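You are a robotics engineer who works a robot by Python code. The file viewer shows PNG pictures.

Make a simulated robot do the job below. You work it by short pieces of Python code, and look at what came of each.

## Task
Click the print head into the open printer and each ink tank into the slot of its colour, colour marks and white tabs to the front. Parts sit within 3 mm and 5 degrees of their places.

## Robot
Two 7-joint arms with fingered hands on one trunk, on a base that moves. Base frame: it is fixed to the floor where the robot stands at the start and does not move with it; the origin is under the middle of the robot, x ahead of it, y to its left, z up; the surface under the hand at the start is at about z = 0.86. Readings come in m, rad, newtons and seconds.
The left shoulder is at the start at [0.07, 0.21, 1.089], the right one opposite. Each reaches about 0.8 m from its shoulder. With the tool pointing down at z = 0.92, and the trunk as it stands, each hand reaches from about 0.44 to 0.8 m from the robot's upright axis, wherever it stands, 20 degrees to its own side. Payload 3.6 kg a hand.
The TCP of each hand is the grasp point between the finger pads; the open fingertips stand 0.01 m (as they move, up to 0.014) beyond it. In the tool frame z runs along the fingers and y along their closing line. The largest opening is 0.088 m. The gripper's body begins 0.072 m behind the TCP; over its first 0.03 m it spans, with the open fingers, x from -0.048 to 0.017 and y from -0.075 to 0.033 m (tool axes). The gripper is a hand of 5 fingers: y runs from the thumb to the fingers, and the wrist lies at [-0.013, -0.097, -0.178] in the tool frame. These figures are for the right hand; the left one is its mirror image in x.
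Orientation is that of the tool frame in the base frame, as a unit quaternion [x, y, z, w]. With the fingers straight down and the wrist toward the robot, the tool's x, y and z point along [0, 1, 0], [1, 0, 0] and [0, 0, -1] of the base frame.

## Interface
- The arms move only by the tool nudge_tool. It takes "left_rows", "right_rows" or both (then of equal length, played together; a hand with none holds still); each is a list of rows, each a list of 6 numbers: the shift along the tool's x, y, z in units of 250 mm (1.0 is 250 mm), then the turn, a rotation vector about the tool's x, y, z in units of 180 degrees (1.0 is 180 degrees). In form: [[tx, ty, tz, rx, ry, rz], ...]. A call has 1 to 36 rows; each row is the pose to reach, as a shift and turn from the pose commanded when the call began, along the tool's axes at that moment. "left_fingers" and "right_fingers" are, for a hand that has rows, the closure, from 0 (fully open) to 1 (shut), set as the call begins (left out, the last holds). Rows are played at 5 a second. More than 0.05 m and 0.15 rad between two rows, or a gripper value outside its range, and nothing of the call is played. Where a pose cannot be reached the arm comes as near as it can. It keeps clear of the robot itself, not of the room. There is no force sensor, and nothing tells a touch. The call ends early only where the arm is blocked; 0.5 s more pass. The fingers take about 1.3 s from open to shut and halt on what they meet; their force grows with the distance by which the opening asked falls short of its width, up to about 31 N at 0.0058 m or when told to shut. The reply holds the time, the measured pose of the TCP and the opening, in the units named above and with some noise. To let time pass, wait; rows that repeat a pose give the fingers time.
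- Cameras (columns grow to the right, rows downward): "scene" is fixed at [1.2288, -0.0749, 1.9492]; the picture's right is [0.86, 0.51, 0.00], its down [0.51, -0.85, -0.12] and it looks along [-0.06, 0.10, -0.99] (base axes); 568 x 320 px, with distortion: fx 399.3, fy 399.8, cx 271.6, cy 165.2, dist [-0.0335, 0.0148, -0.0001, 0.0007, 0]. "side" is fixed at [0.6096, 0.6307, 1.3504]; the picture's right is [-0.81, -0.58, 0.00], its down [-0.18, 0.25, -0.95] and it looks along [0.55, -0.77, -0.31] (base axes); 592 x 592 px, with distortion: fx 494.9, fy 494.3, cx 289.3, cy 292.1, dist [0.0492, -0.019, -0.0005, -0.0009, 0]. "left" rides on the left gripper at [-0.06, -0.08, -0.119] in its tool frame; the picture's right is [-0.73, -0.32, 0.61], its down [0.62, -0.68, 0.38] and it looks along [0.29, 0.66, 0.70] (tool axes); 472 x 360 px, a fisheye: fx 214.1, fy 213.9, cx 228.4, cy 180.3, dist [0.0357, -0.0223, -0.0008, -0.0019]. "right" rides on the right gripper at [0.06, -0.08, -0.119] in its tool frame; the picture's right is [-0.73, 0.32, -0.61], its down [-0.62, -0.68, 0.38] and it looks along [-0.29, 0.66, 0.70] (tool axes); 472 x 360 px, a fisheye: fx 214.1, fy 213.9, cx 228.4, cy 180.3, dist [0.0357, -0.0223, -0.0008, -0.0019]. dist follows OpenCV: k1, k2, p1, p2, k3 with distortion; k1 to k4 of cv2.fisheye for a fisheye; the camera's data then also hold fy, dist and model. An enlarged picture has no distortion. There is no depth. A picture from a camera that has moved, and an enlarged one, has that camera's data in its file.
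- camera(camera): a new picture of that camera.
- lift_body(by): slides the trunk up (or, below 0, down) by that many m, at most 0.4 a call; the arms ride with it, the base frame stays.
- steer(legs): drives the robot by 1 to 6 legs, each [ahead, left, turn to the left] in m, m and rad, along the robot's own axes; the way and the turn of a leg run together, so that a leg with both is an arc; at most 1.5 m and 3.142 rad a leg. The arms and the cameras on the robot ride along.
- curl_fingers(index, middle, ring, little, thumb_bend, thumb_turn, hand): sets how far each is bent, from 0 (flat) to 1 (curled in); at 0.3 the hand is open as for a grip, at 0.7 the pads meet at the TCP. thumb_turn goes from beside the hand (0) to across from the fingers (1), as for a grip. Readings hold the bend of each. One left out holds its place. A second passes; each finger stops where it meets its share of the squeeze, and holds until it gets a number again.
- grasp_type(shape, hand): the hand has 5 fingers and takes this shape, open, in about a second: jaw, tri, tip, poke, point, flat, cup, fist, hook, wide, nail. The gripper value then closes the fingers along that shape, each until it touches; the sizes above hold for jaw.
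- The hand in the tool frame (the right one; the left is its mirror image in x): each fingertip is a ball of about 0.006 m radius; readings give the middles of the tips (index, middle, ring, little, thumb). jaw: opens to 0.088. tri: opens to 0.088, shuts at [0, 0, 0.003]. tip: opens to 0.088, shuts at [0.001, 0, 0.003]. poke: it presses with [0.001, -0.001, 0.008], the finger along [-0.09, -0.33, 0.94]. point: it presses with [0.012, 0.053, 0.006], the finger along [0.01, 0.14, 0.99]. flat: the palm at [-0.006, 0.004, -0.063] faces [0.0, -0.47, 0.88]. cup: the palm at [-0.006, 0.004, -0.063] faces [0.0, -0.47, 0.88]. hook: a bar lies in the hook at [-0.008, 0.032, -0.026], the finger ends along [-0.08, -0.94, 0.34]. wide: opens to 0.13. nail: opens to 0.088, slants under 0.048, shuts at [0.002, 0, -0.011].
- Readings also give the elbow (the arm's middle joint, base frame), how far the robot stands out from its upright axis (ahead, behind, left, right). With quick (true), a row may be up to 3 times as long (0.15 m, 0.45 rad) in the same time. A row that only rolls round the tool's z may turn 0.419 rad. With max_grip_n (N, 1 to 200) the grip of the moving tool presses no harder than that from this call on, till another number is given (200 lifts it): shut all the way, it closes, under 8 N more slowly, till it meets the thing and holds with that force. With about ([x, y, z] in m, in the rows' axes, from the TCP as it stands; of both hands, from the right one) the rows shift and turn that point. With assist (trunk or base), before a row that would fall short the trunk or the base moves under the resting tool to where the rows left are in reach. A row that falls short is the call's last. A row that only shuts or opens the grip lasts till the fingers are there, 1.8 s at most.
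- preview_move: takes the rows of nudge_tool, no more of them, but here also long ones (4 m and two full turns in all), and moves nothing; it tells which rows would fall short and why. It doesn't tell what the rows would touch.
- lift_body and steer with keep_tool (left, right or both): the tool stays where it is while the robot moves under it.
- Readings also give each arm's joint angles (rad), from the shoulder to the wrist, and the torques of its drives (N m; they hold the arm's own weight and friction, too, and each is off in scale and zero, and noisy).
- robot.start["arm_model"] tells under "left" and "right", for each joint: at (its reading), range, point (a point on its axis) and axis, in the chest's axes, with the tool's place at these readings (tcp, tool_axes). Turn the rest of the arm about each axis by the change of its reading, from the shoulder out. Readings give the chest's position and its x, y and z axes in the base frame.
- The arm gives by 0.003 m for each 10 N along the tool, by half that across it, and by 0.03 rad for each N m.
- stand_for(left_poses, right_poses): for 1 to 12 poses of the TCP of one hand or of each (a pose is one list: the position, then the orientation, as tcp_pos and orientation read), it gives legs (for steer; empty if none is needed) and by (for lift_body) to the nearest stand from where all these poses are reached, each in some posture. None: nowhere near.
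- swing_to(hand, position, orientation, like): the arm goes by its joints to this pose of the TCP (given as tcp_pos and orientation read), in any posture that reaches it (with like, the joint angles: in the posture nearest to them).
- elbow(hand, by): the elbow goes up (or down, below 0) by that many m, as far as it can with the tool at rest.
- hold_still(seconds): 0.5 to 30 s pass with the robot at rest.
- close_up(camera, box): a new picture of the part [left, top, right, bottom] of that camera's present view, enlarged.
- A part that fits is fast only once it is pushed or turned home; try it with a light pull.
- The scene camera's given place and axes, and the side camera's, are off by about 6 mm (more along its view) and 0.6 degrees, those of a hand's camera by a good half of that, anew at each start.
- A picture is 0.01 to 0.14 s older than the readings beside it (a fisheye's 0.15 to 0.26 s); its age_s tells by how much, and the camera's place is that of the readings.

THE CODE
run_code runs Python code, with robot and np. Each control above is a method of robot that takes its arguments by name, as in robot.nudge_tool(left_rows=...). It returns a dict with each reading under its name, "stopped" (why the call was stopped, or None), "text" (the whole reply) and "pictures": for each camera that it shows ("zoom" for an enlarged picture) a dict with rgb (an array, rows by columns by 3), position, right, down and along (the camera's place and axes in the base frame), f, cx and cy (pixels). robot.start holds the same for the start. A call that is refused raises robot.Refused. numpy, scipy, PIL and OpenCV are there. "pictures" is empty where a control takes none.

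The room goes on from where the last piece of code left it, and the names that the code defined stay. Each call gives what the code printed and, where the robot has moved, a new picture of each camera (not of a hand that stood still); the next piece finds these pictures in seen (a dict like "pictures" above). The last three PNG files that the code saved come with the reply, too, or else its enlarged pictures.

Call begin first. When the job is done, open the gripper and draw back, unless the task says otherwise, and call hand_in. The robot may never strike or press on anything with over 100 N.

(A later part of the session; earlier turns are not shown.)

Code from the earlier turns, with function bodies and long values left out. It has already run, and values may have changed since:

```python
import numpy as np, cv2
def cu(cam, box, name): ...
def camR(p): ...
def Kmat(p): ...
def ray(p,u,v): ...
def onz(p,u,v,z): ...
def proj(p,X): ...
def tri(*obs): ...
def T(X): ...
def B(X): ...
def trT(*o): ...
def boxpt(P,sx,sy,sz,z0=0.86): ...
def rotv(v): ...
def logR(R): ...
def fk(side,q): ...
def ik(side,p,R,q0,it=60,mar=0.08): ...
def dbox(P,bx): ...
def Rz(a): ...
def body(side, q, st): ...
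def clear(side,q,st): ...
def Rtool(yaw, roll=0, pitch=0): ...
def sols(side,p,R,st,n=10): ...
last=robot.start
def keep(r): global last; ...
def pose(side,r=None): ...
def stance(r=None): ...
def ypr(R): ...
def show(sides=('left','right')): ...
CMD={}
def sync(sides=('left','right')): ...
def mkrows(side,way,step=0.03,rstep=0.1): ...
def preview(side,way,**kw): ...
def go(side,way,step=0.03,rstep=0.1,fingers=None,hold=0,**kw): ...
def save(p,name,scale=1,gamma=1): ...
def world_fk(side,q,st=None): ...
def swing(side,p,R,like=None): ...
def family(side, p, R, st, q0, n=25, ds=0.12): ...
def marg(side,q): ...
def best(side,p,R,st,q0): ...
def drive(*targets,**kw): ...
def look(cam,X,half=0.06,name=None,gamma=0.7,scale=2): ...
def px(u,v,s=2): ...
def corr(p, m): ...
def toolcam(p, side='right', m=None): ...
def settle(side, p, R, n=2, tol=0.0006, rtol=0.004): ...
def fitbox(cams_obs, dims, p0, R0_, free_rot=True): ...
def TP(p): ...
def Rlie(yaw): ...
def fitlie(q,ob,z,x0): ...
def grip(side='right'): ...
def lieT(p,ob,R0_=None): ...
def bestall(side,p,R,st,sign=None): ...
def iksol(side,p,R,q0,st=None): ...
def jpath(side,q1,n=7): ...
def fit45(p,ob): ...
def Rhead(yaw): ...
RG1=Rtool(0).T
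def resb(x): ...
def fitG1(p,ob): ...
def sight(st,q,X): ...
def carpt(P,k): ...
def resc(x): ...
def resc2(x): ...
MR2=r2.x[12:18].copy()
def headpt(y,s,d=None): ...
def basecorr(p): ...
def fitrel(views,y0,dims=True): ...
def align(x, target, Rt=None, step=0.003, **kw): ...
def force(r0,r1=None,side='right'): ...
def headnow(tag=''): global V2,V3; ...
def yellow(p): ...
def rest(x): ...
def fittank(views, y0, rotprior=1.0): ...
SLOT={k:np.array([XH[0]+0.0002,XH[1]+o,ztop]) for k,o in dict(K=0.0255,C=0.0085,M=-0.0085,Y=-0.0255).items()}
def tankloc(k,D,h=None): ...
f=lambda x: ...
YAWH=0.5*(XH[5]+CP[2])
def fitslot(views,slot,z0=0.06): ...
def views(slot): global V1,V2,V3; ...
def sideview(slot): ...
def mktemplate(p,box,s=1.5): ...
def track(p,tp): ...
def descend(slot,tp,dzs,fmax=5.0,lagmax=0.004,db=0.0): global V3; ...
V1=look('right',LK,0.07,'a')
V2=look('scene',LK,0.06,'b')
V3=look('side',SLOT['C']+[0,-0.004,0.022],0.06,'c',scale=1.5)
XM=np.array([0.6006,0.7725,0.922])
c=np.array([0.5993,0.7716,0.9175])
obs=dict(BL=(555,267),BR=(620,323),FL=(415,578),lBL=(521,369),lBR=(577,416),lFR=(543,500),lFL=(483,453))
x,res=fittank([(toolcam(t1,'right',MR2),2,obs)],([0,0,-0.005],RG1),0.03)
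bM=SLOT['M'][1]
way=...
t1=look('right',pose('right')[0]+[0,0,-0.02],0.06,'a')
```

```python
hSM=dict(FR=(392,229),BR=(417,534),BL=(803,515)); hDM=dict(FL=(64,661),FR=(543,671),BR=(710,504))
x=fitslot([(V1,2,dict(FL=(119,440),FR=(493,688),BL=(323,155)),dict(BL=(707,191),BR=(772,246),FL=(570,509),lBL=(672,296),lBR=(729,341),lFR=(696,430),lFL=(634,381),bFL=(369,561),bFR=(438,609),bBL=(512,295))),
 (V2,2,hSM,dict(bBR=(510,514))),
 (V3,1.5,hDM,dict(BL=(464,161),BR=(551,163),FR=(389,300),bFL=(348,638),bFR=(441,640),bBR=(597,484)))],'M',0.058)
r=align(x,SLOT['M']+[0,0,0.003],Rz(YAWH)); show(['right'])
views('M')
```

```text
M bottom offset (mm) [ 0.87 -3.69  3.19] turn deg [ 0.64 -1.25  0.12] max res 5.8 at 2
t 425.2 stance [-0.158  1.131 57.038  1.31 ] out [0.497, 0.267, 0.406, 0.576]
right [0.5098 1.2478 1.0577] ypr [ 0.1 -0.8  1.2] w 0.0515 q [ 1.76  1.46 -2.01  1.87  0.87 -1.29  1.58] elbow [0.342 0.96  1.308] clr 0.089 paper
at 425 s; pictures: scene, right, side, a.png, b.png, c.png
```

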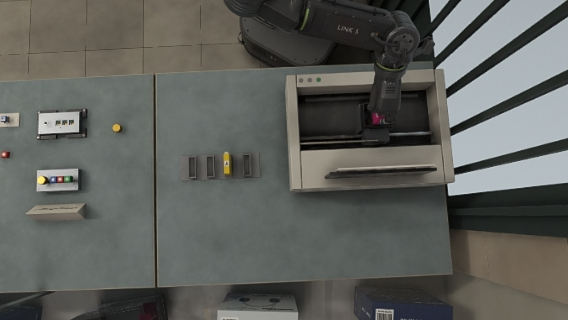

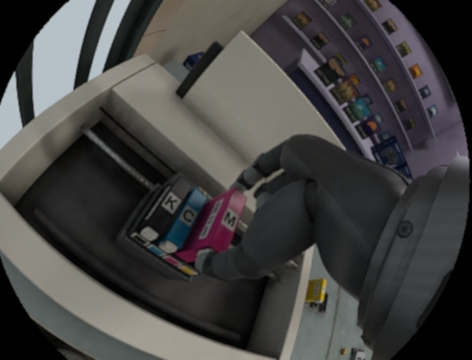

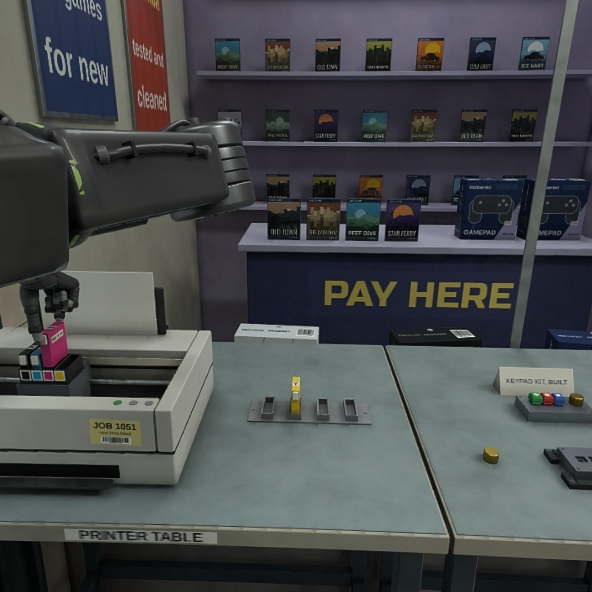

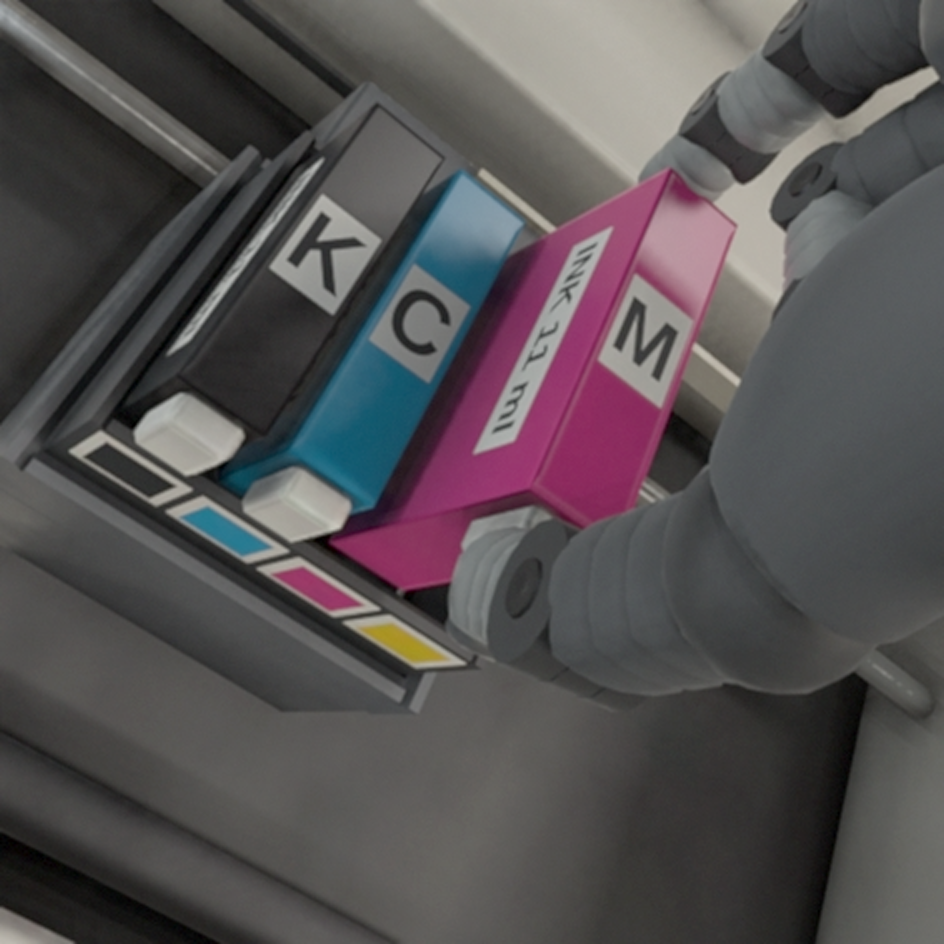

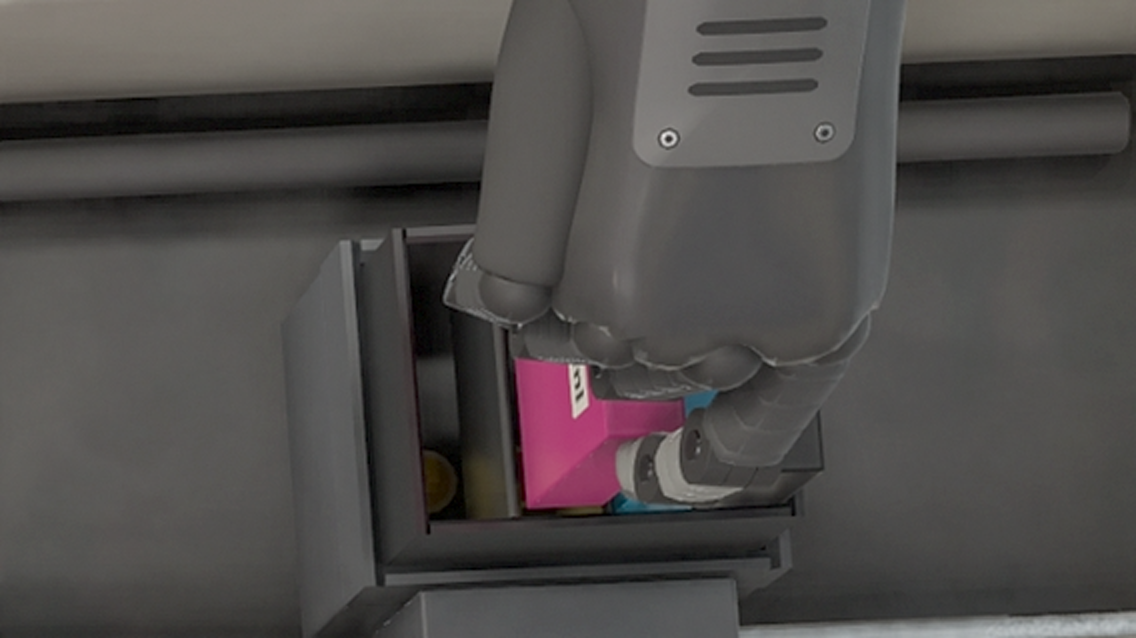

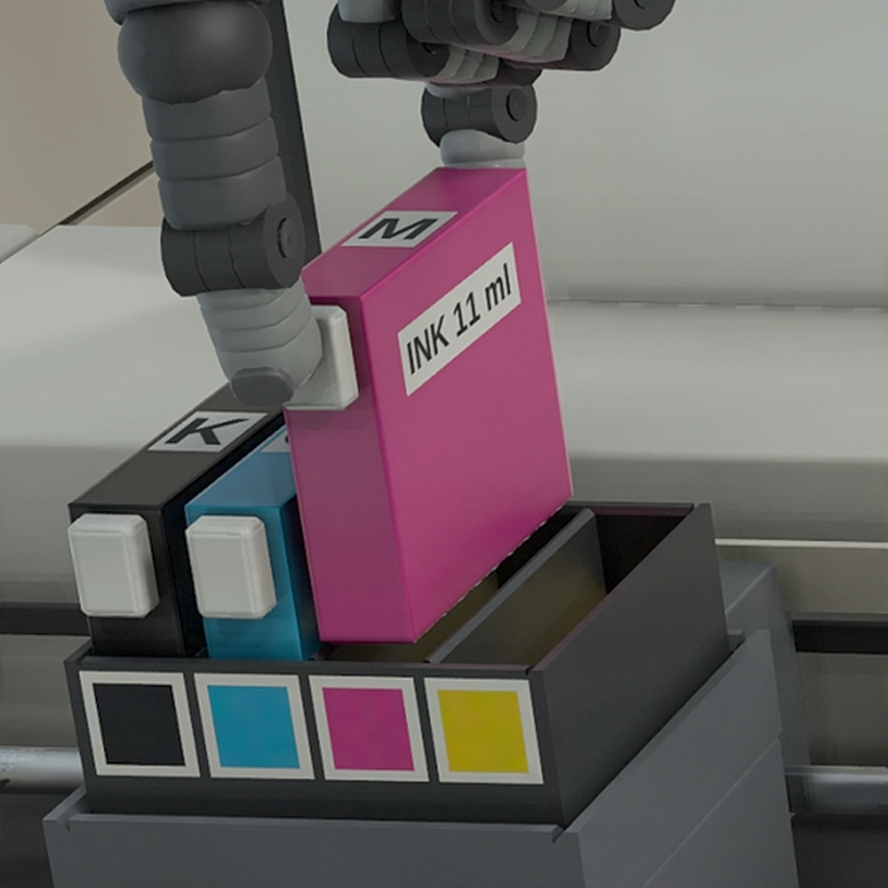

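```python
x=fitslot([(V1,2,dict(FL=(104,420),FR=(477,667),BL=(312,131)),dict(BL=(671,169),BR=(737,224),FL=(533,487),lBL=(636,274),lBR=(693,320),lFR=(660,408),lFL=(598,358),bFL=(330,541),bFR=(400,590))),
 (V2,2,hSM,dict(bBR=(527,508),bBL=(604,504))),
 (V3,1.5,hDM,dict(BL=(438,167),BR=(525,169),FR=(362,297),bFL=(321,640),bFR=(414,642),bBR=(571,496)))],'M',0.058)
x2=fitslot([(V2,2,hSM,dict(bBR=(527,508),bBL=(604,504))),
 (V3,1.5,hDM,dict(BL=(438,167),BR=(525,169),FR=(362,297),bFL=(321,640),bFR=(414,642),bBR=(571,496)))],'M',0.058)
```

```text
M bottom offset (mm) [-0.75 -0.32  2.66] turn deg [-0.06  0.44  0.36] max res 3.4 at 0
M bottom offset (mm) [-0.43 -0.13  2.51] turn deg [-0.01  0.37  0.24] max res 2.1 at 16
at 425 s; pictures: none, as the robot has not moved
```

```python
xh=(x+x2)/2; xh[3:6]=np.array([0,0,YAWH])+0.5*(xh[3:6]-[0,0,YAWH])
r=align(xh,SLOT['M']+[0,0,0.0013],Rz(YAWH)); show(['right'])
V2=look('scene',SLOT['M']+[0,-0.004,0.022],0.055,'a')
V3=sideview('M'); c0,Rc0=CMD['right']; rref=last
tp=mktemplate(V3,(390,240,530,400))
save(V3,'b',1.5,0.7)
descend('M',tp,[0.003,0.006,0.009,0.013,0.017,0.022],fmax=8.0)
```

```text
t 426.1 stance [-0.158  1.131 57.038  1.31 ] out [0.497, 0.267, 0.406, 0.576]
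right [0.5098 1.2479 1.0564] ypr [-0.4 -0.7  0.7] w 0.0515 q [ 1.76  1.46 -2.01  1.87  0.86 -1.3   1.6 ] elbow [0.342 0.966 1.311] clr 0.089 paper
cmd 3.0  tank down 2.4  side -0.5 mm  match 0.87 F [ 1.2  0.5 -1.6] w 0.0515
cmd 6.0  tank down 3.3  side -0.8 mm  match 0.90 F [-0.3 -1.5 -2.1] w 0.0515
cmd 9.0  tank down 8.1  side 0.1 mm  match 0.97 F [-0.5 -2.1  0.5] w 0.0516
cmd 13.0  tank down 11.5  side -0.1 mm  match 0.94 F [ 1.8 -0.2 -1.7] w 0.0516
cmd 17.0  tank down 14.4  side -0.0 mm  match 0.94 F [ 1.1 -0.4 -4.6] w 0.0516
cmd 22.0  tank down 19.4  side -0.6 mm  match 0.89 F [ 0.6 -0.4 -3.5] w 0.0516
at 431 s; pictures: scene, right, side, a.png, b.png, c.png
```

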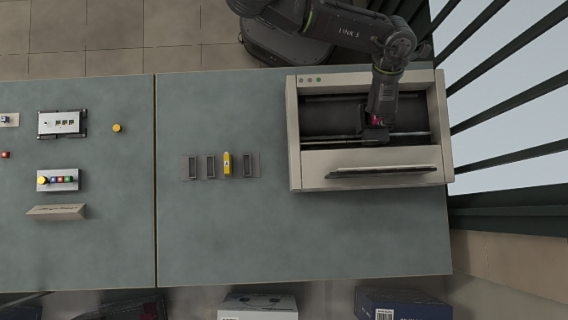

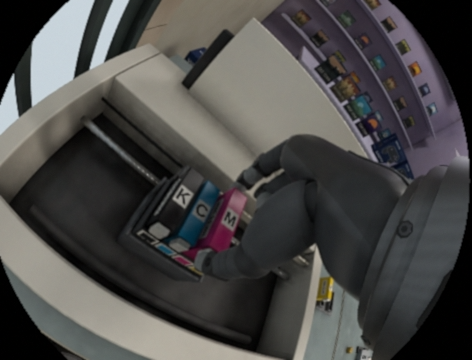

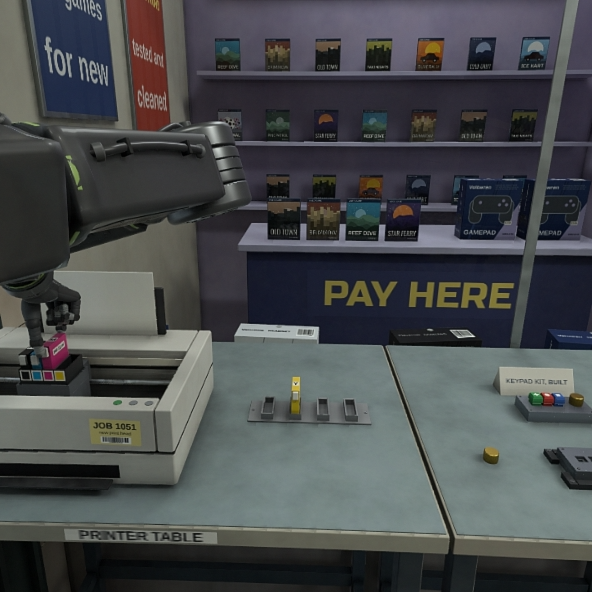

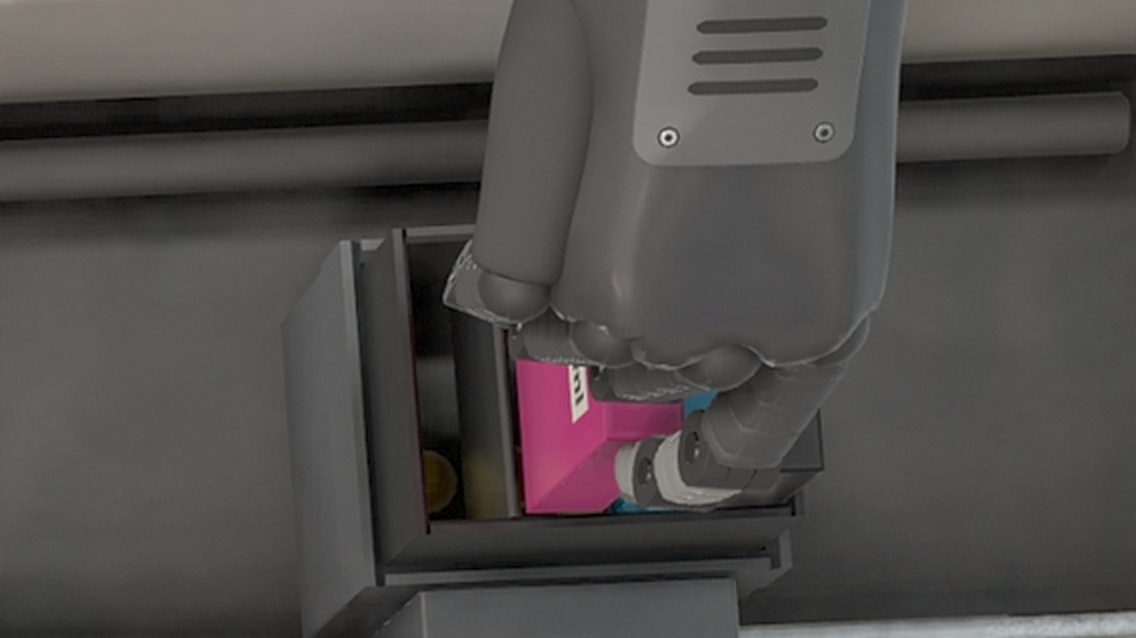

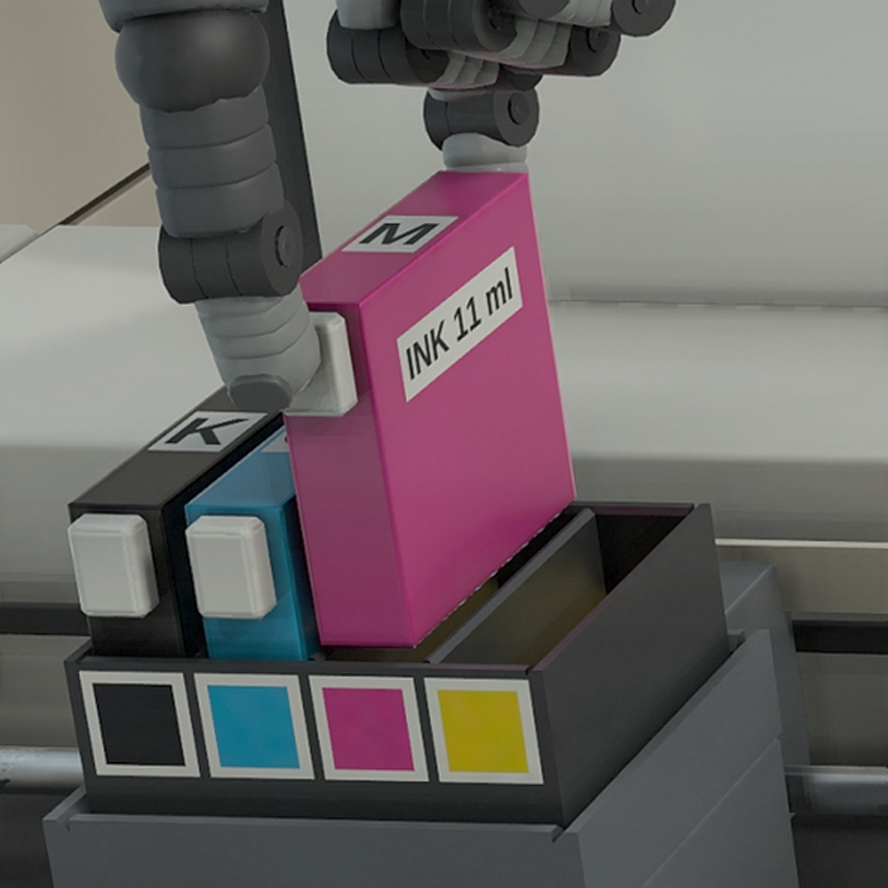

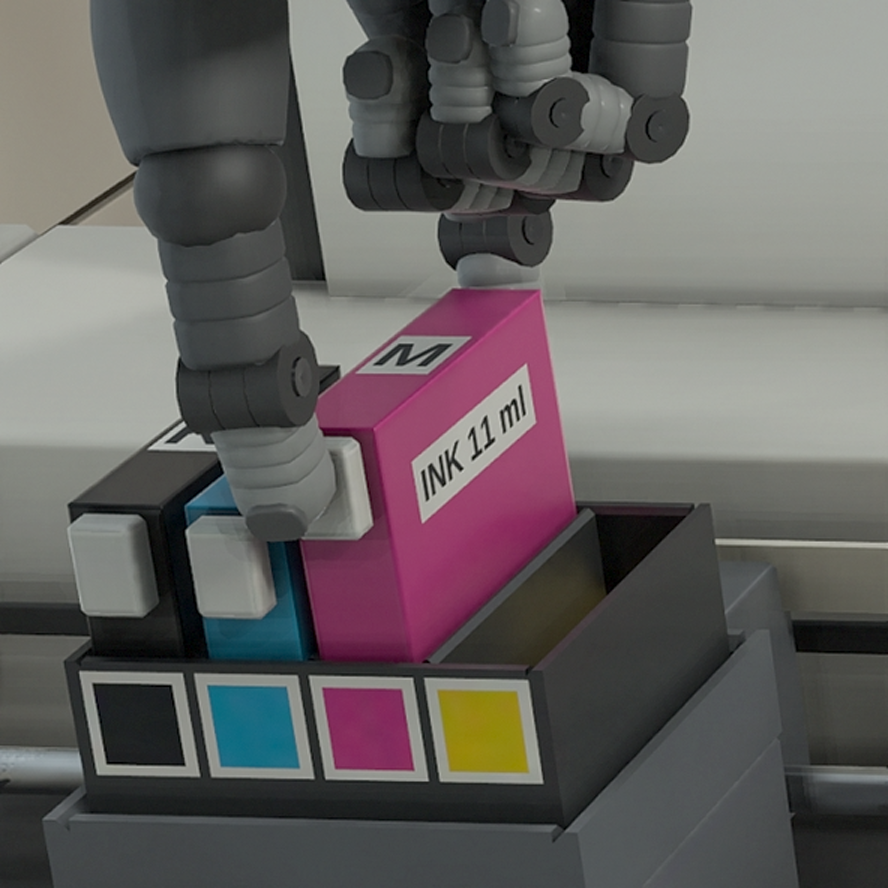

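```python
r=go('right',[(c0+[0,0,-0.022],Rc0)],fingers=1.0,hold=2,max_grip_n=18); grip()
descend('M',tp,[0.026,0.030,0.033,0.036,0.039,0.042],fmax=20.0,lagmax=0.012)
```

```text
w 0.0478 [[0.0013, 0.031, 0.0026], [-0.0067, -0.0014, -0.0494], [0.0005, -0.0315, 0.0017]]
cmd 26.0  tank down 20.8  side -1.0 mm  match 0.80 F [-2.1 -2.9 -4.5] w 0.0471
cmd 30.0  tank down 24.1  side -0.8 mm  match 0.82 F [-1.4 -2.4 -5.2] w 0.0471
cmd 33.0  tank down 26.7  side -0.8 mm  match 0.80 F [ 0.5  0.1 -8.4] w 0.0469
cmd 36.0  tank down 30.3  side -0.5 mm  match 0.78 F [ 0.3 -1.2 -7. ] w 0.0469
cmd 39.0  tank down 32.1  side -0.6 mm  match 0.78 F [ 1.   0.  -9.1] w 0.0469
cmd 42.0  tank down 32.4  side -0.5 mm  match 0.78 F [ -0.2  -0.8 -13. ] w 0.0468
at 437 s; pictures: scene, right, side, c.png
```

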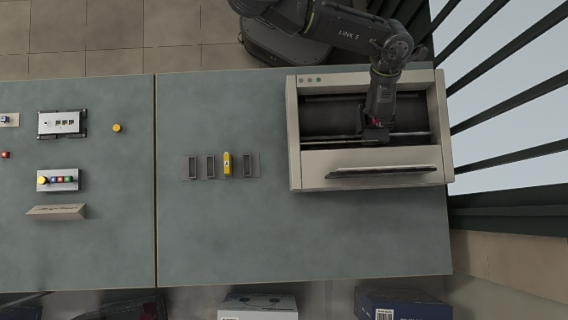

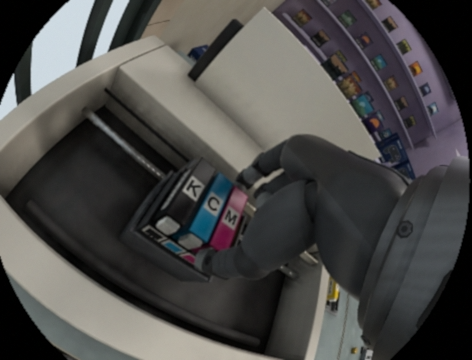

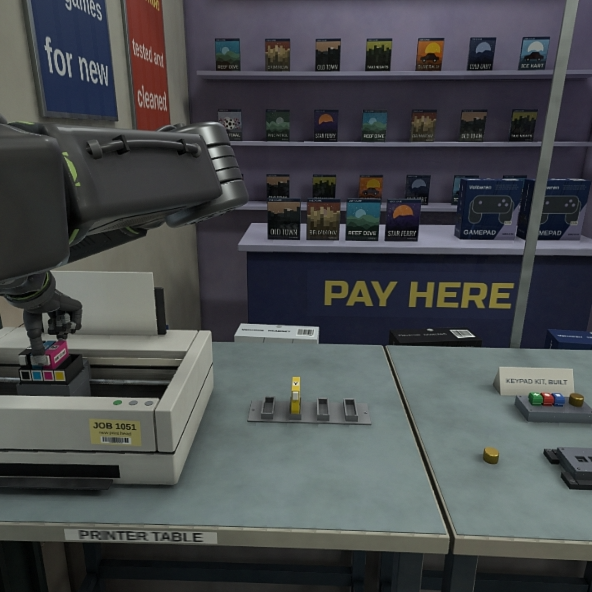

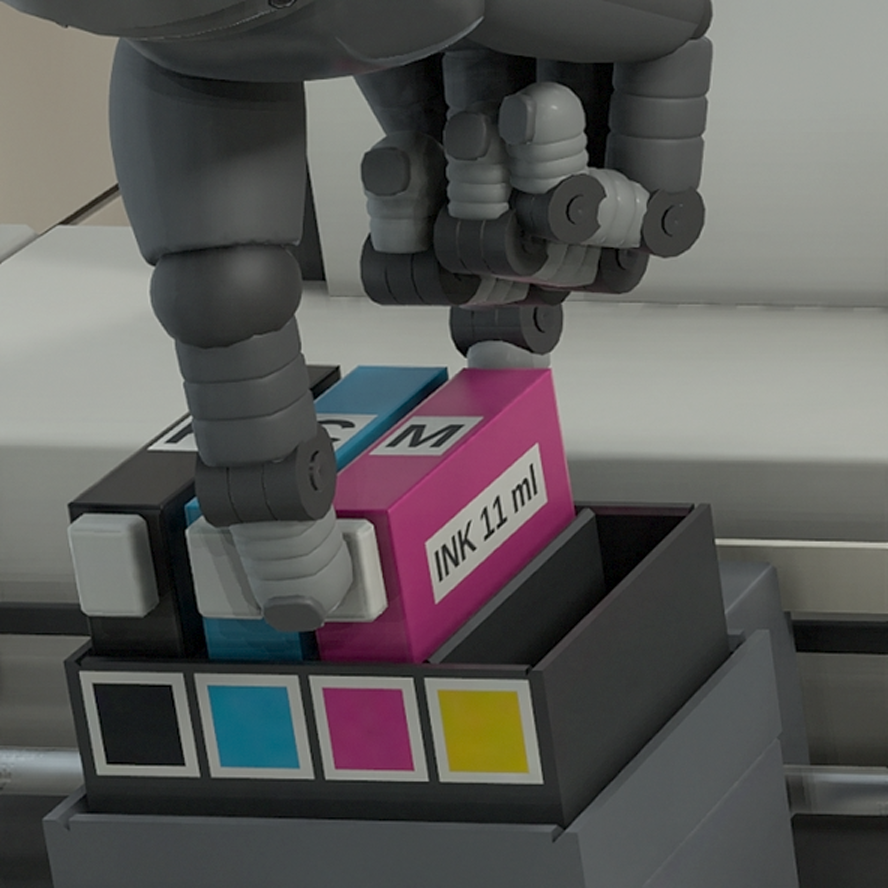

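```python
r=go('right',[(c0+[0,0,-0.042],Rc0)],fingers=1.0,hold=1,max_grip_n=21); grip()
descend('M',tp,[0.0455,0.036,0.033,0.031],fmax=28.0,lagmax=0.017)
save(V3,'b',1.5,0.7)
descend('M',tp,[0.039,0.045,0.0365],fmax=28.0,lagmax=0.017)
```

```text
w 0.0462 [[-0.0011, 0.0311, 0.0029], [-0.0067, -0.0014, -0.0494], [-0.0002, -0.0324, 0.0019]]
cmd 45.5  tank down 32.6  side -0.3 mm  match 0.78 F [ -1.1  -2.3 -18.8] w 0.0458
cmd 36.0  tank down 32.6  side -0.0 mm  match 0.81 F [-1.8 -5.  -0.3] w 0.0452
cmd 33.0  tank down 32.5  side 0.2 mm  match 0.80 F [-0.5 -5.2  6. ] w 0.0451
cmd 31.0  tank down 32.4  side 0.3 mm  match 0.82 F [-0.2 -5.6  9. ] w 0.0447
cmd 39.0  tank down 32.5  side 0.2 mm  match 0.80 F [ 0.2 -2.8 -8.1] w 0.0447
cmd 45.0  tank down 32.6  side -0.0 mm  match 0.82 F [ -0.5  -2.8 -18.4] w 0.045
cmd 36.5  tank down 32.5  side 0.1 mm  match 0.80 F [-1.6 -5.7  1.9] w 0.0448
at 444 s; pictures: scene, side, b.png, c.png
```

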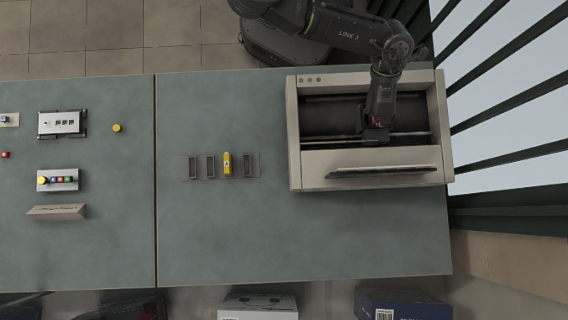

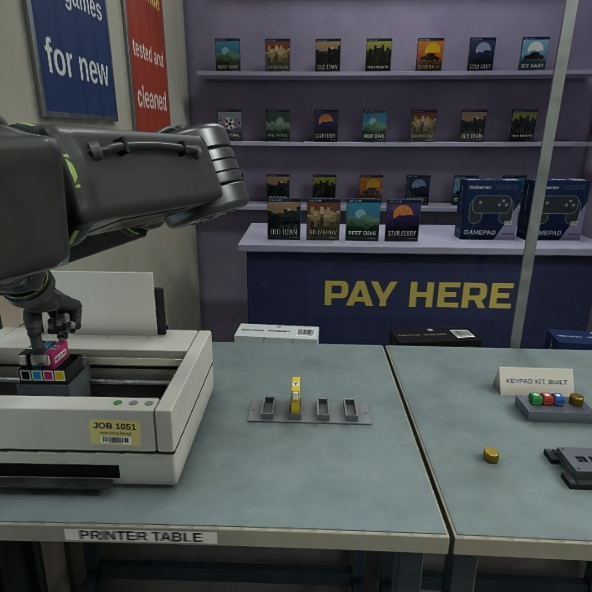

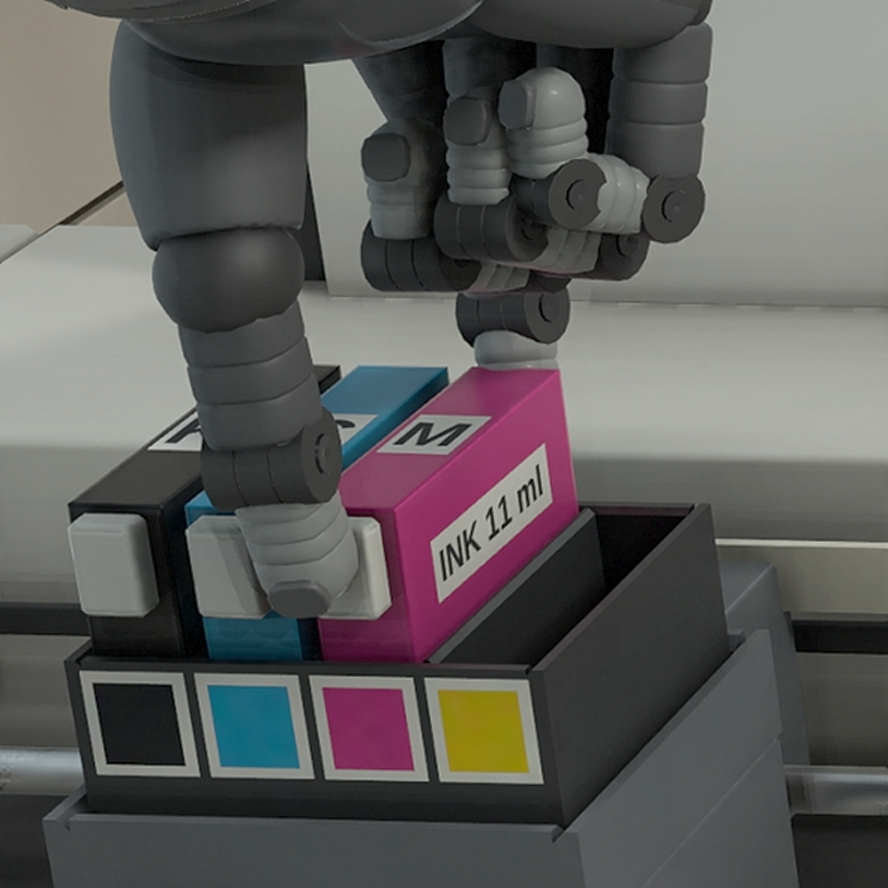

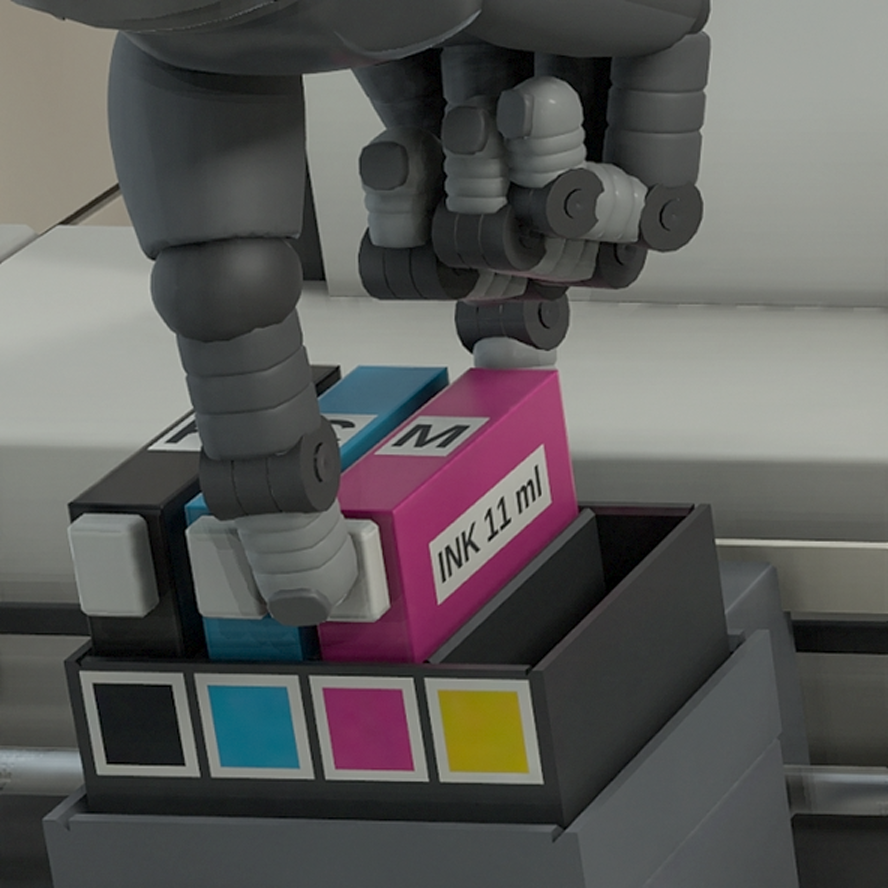

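```python
cc=c0+[0,0,-0.0365]
r=go('right',[(cc,Rc0)],fingers=0.3,hold=4); grip()
r=go('right',[(cc,Rc0)],fingers=0.2,hold=2); grip()
r=go('right',[((cc[0],cc[1],1.066),Rtool(0))],step=0.008,hold=1); show(['right'])
way=[((0.508,1.14,1.066),Rtool(0)),((0.52,1.04,1.064),Rtool(0)),((0.58,0.92,1.02),Rtool(0)),((0.599,0.8695,0.96),Rtool(0))]
r=preview('right',way+[((0.599,0.8695,0.915),Rtool(0))],step=0.03)
if 'short' not in r['text'].split('\n')[0]:
    r=go('right',way,step=0.025,fingers=0.15,hold=1); show(['right'])
XY=np.array([0.6006,0.872,0.922])
t1=look('right',XY,0.06,'a'); V3=look('side',SLOT['C']+[0,-0.004,0.022],0.06,'b',scale=1.5); t3=look('side',XY+[0,0,0.01],0.08,'c',scale=1.5)
```

```text
w 0.0608 [[-0.0011, 0.0371, 0.0032], [-0.0076, -0.0036, -0.0398], [0.0002, -0.0382, 0.0022]]
w 0.0685 [[-0.0014, 0.0416, 0.0026], [-0.0076, -0.0036, -0.0398], [0.0002, -0.0419, 0.0017]]
t 448.6 stance [-0.159  1.132 57.038  1.31 ] out [0.497, 0.267, 0.406, 0.577]
right [0.5082 1.2483 1.0632] ypr [-0.1 -0.3 -0.2] w 0.0685 q [ 1.71  1.47 -1.94  1.9   0.84 -1.31  1.59] elbow [0.336 0.961 1.306] clr 0.092 paper
every row is in reach
right fingertips at the last pose, as now bent (base frame): [[1.077, -0.06, 0.912], [1.048, -0.026, 0.955], [1.035, -0.031, 0.962], [1.027, -0.035, 0.967], [1.032, 0.01, 0.912]]
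t 453.8 stance [-0.158  1.13  57.038  1.311] out [0.267, 0.267, 0.406, 0.827]
right [0.6005 0.8688 0.96  ] ypr [-0.1 -0.3 -0.2] w 0.0725 q [ 1.92  2.04 -2.26  1.19  1.31 -0.54  0.37] elbow [0.234 0.833 1.253] clr 0.084 tanks
at 454 s; pictures: scene, right, side, a.png, b.png, c.png
```

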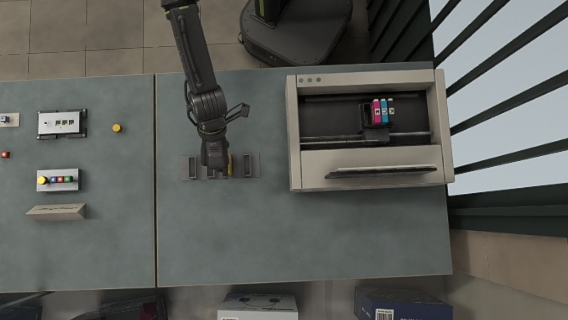

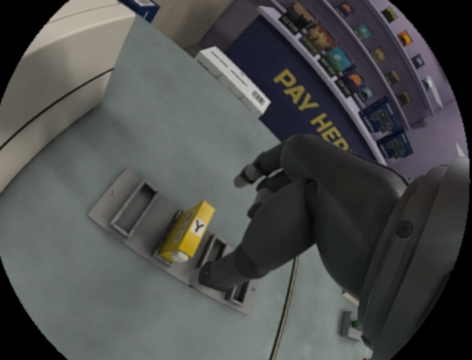

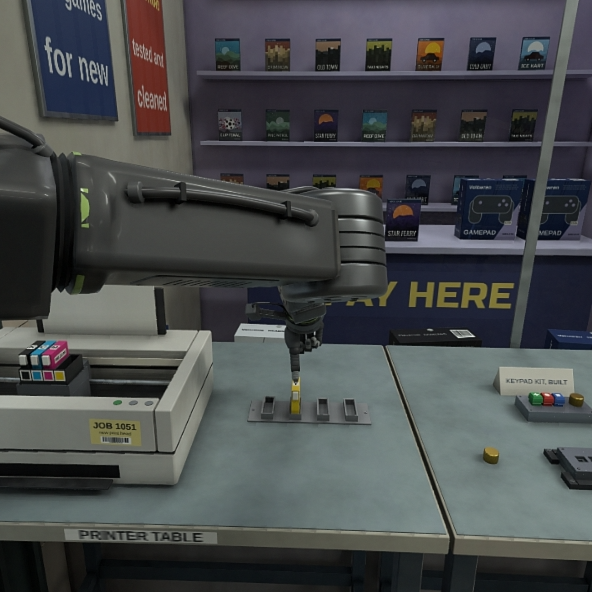

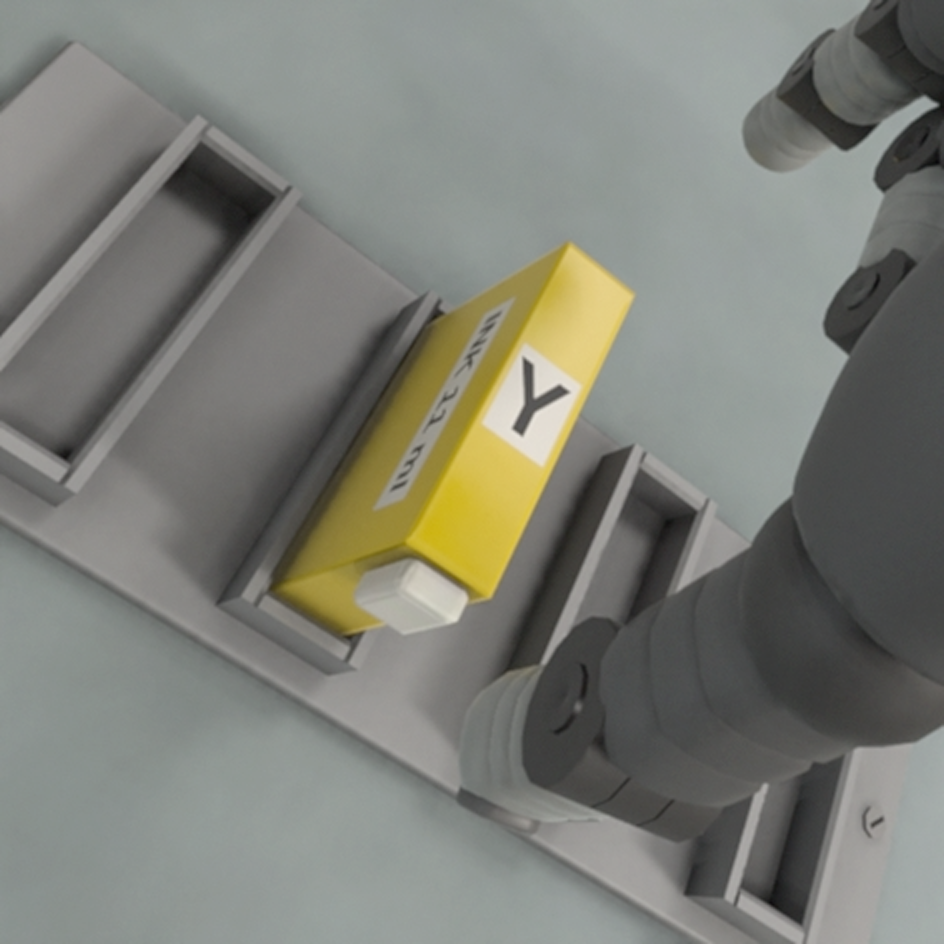

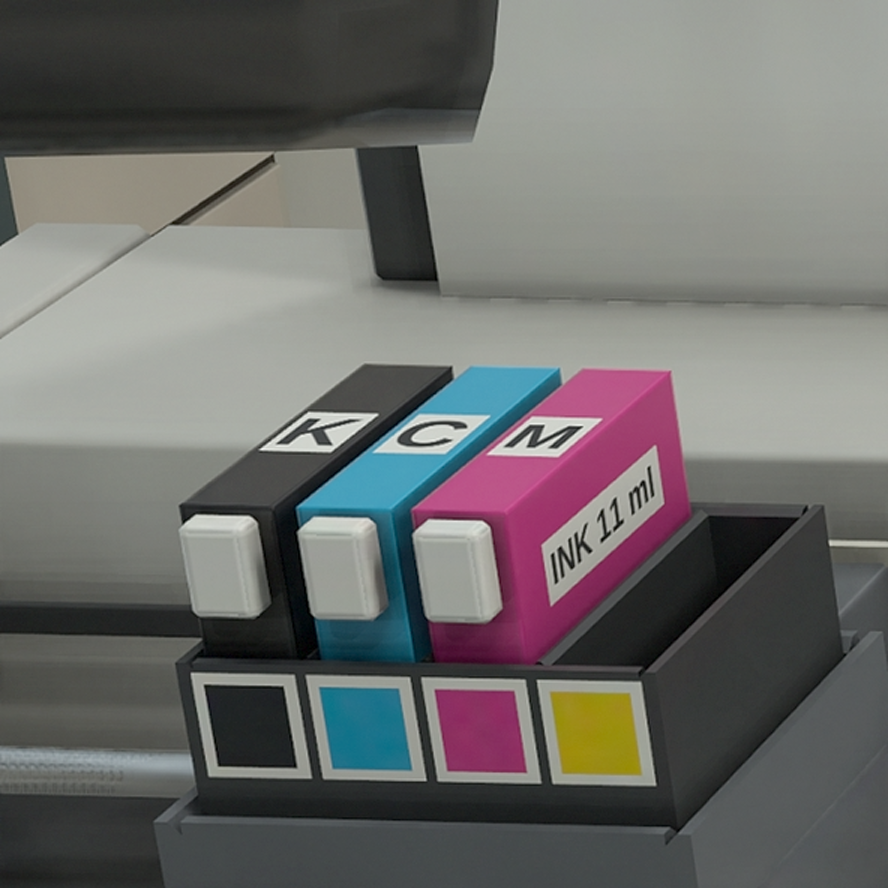

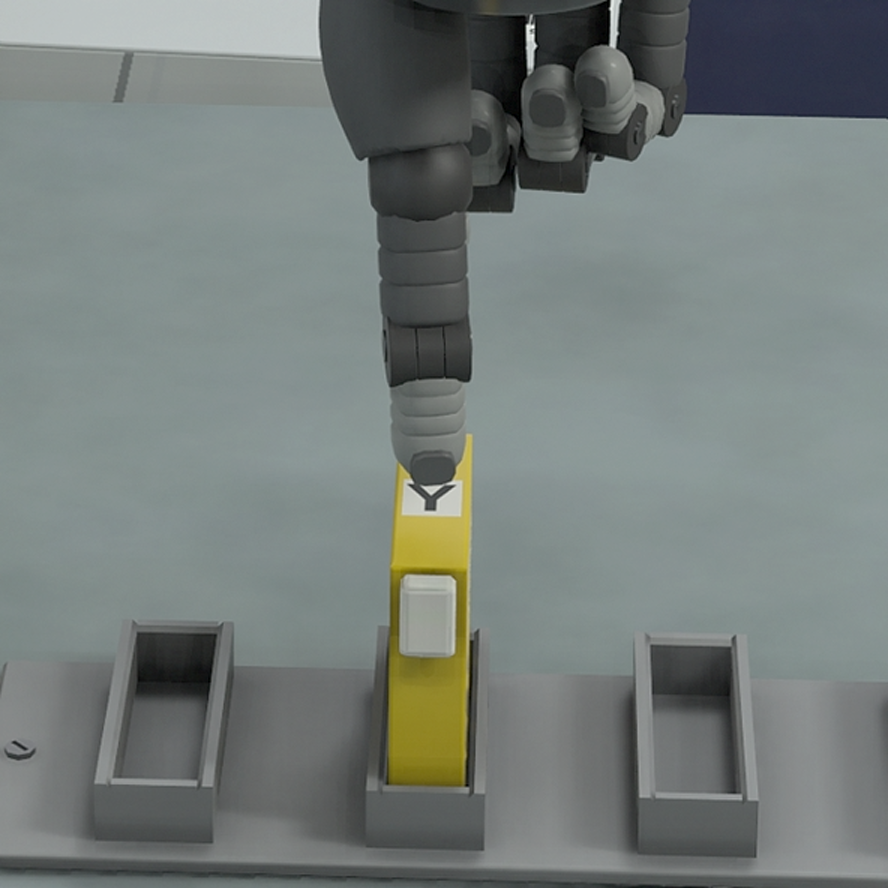

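```python
obs=dict(BL=(569,242),BR=(634,294),FL=(406,541),FR=(490,598),lBL=(525,342),lBR=(582,386),lFR=(542,467),lFL=(481,422))
x,res=fittank([(toolcam(t1,'right',MR2),2,obs)],([0,0,0.037],RG1),0.01)
print(np.round(x[:3]*1e3,1),np.round(np.degrees(x[3:]),2),res)
P,R=pose('right'); want=P+R@(x[:3]-np.array([0.0015,0.002,-0.005])); print('want reading',want,'now',P,'cmd',CMD['right'][0])
c=CMD['right'][0]+(want-P); print(c)
r=go('right',[(c,Rtool(0))],step=0.008,hold=2); show(['right'])
r=go('right',[(c,Rtool(0))],fingers=0.27,hold=3); grip(); show(['right'])
t1=look('right',XY,0.06,'a'); t2=look('scene',XY,0.06,'b'); t3=look('side',XY,0.06,'c',scale=1.5)
```

```text
[ 2.5  1.6 37.2] [0.05 0.11 0.18] 0.6
want reading [0.6002 0.8696 0.9178] now [0.6005 0.8688 0.96  ] cmd [0.599  0.8695 0.96  ]
[0.5988 0.8703 0.9178]
t 455.5 stance [-0.158  1.13  57.038  1.311] out [0.267, 0.267, 0.406, 0.826]
right [0.6003 0.87   0.9179] ypr [-0.1 -0.3 -0.2] w 0.0725 q [ 2.05  2.   -2.5   1.09  1.37 -0.43  0.35] elbow [0.245 0.847 1.24 ] clr 0.042 tanks
w 0.0671 [[-0.0003, 0.0387, 0.0044], [-0.0076, -0.0036, -0.0398], [-0.0005, -0.0376, 0.0034]]
t 456.7 stance [-0.158  1.13  57.038  1.311] out [0.267, 0.267, 0.406, 0.826]
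right [0.6001 0.8697 0.9179] ypr [-0.1 -0.3 -0.2] w 0.0671 q [ 2.05  2.   -2.5   1.09  1.37 -0.43  0.35] elbow [0.245 0.847 1.24 ] clr 0.042 tanks
at 457 s; pictures: scene, right, side, a.png, b.png, c.png
```

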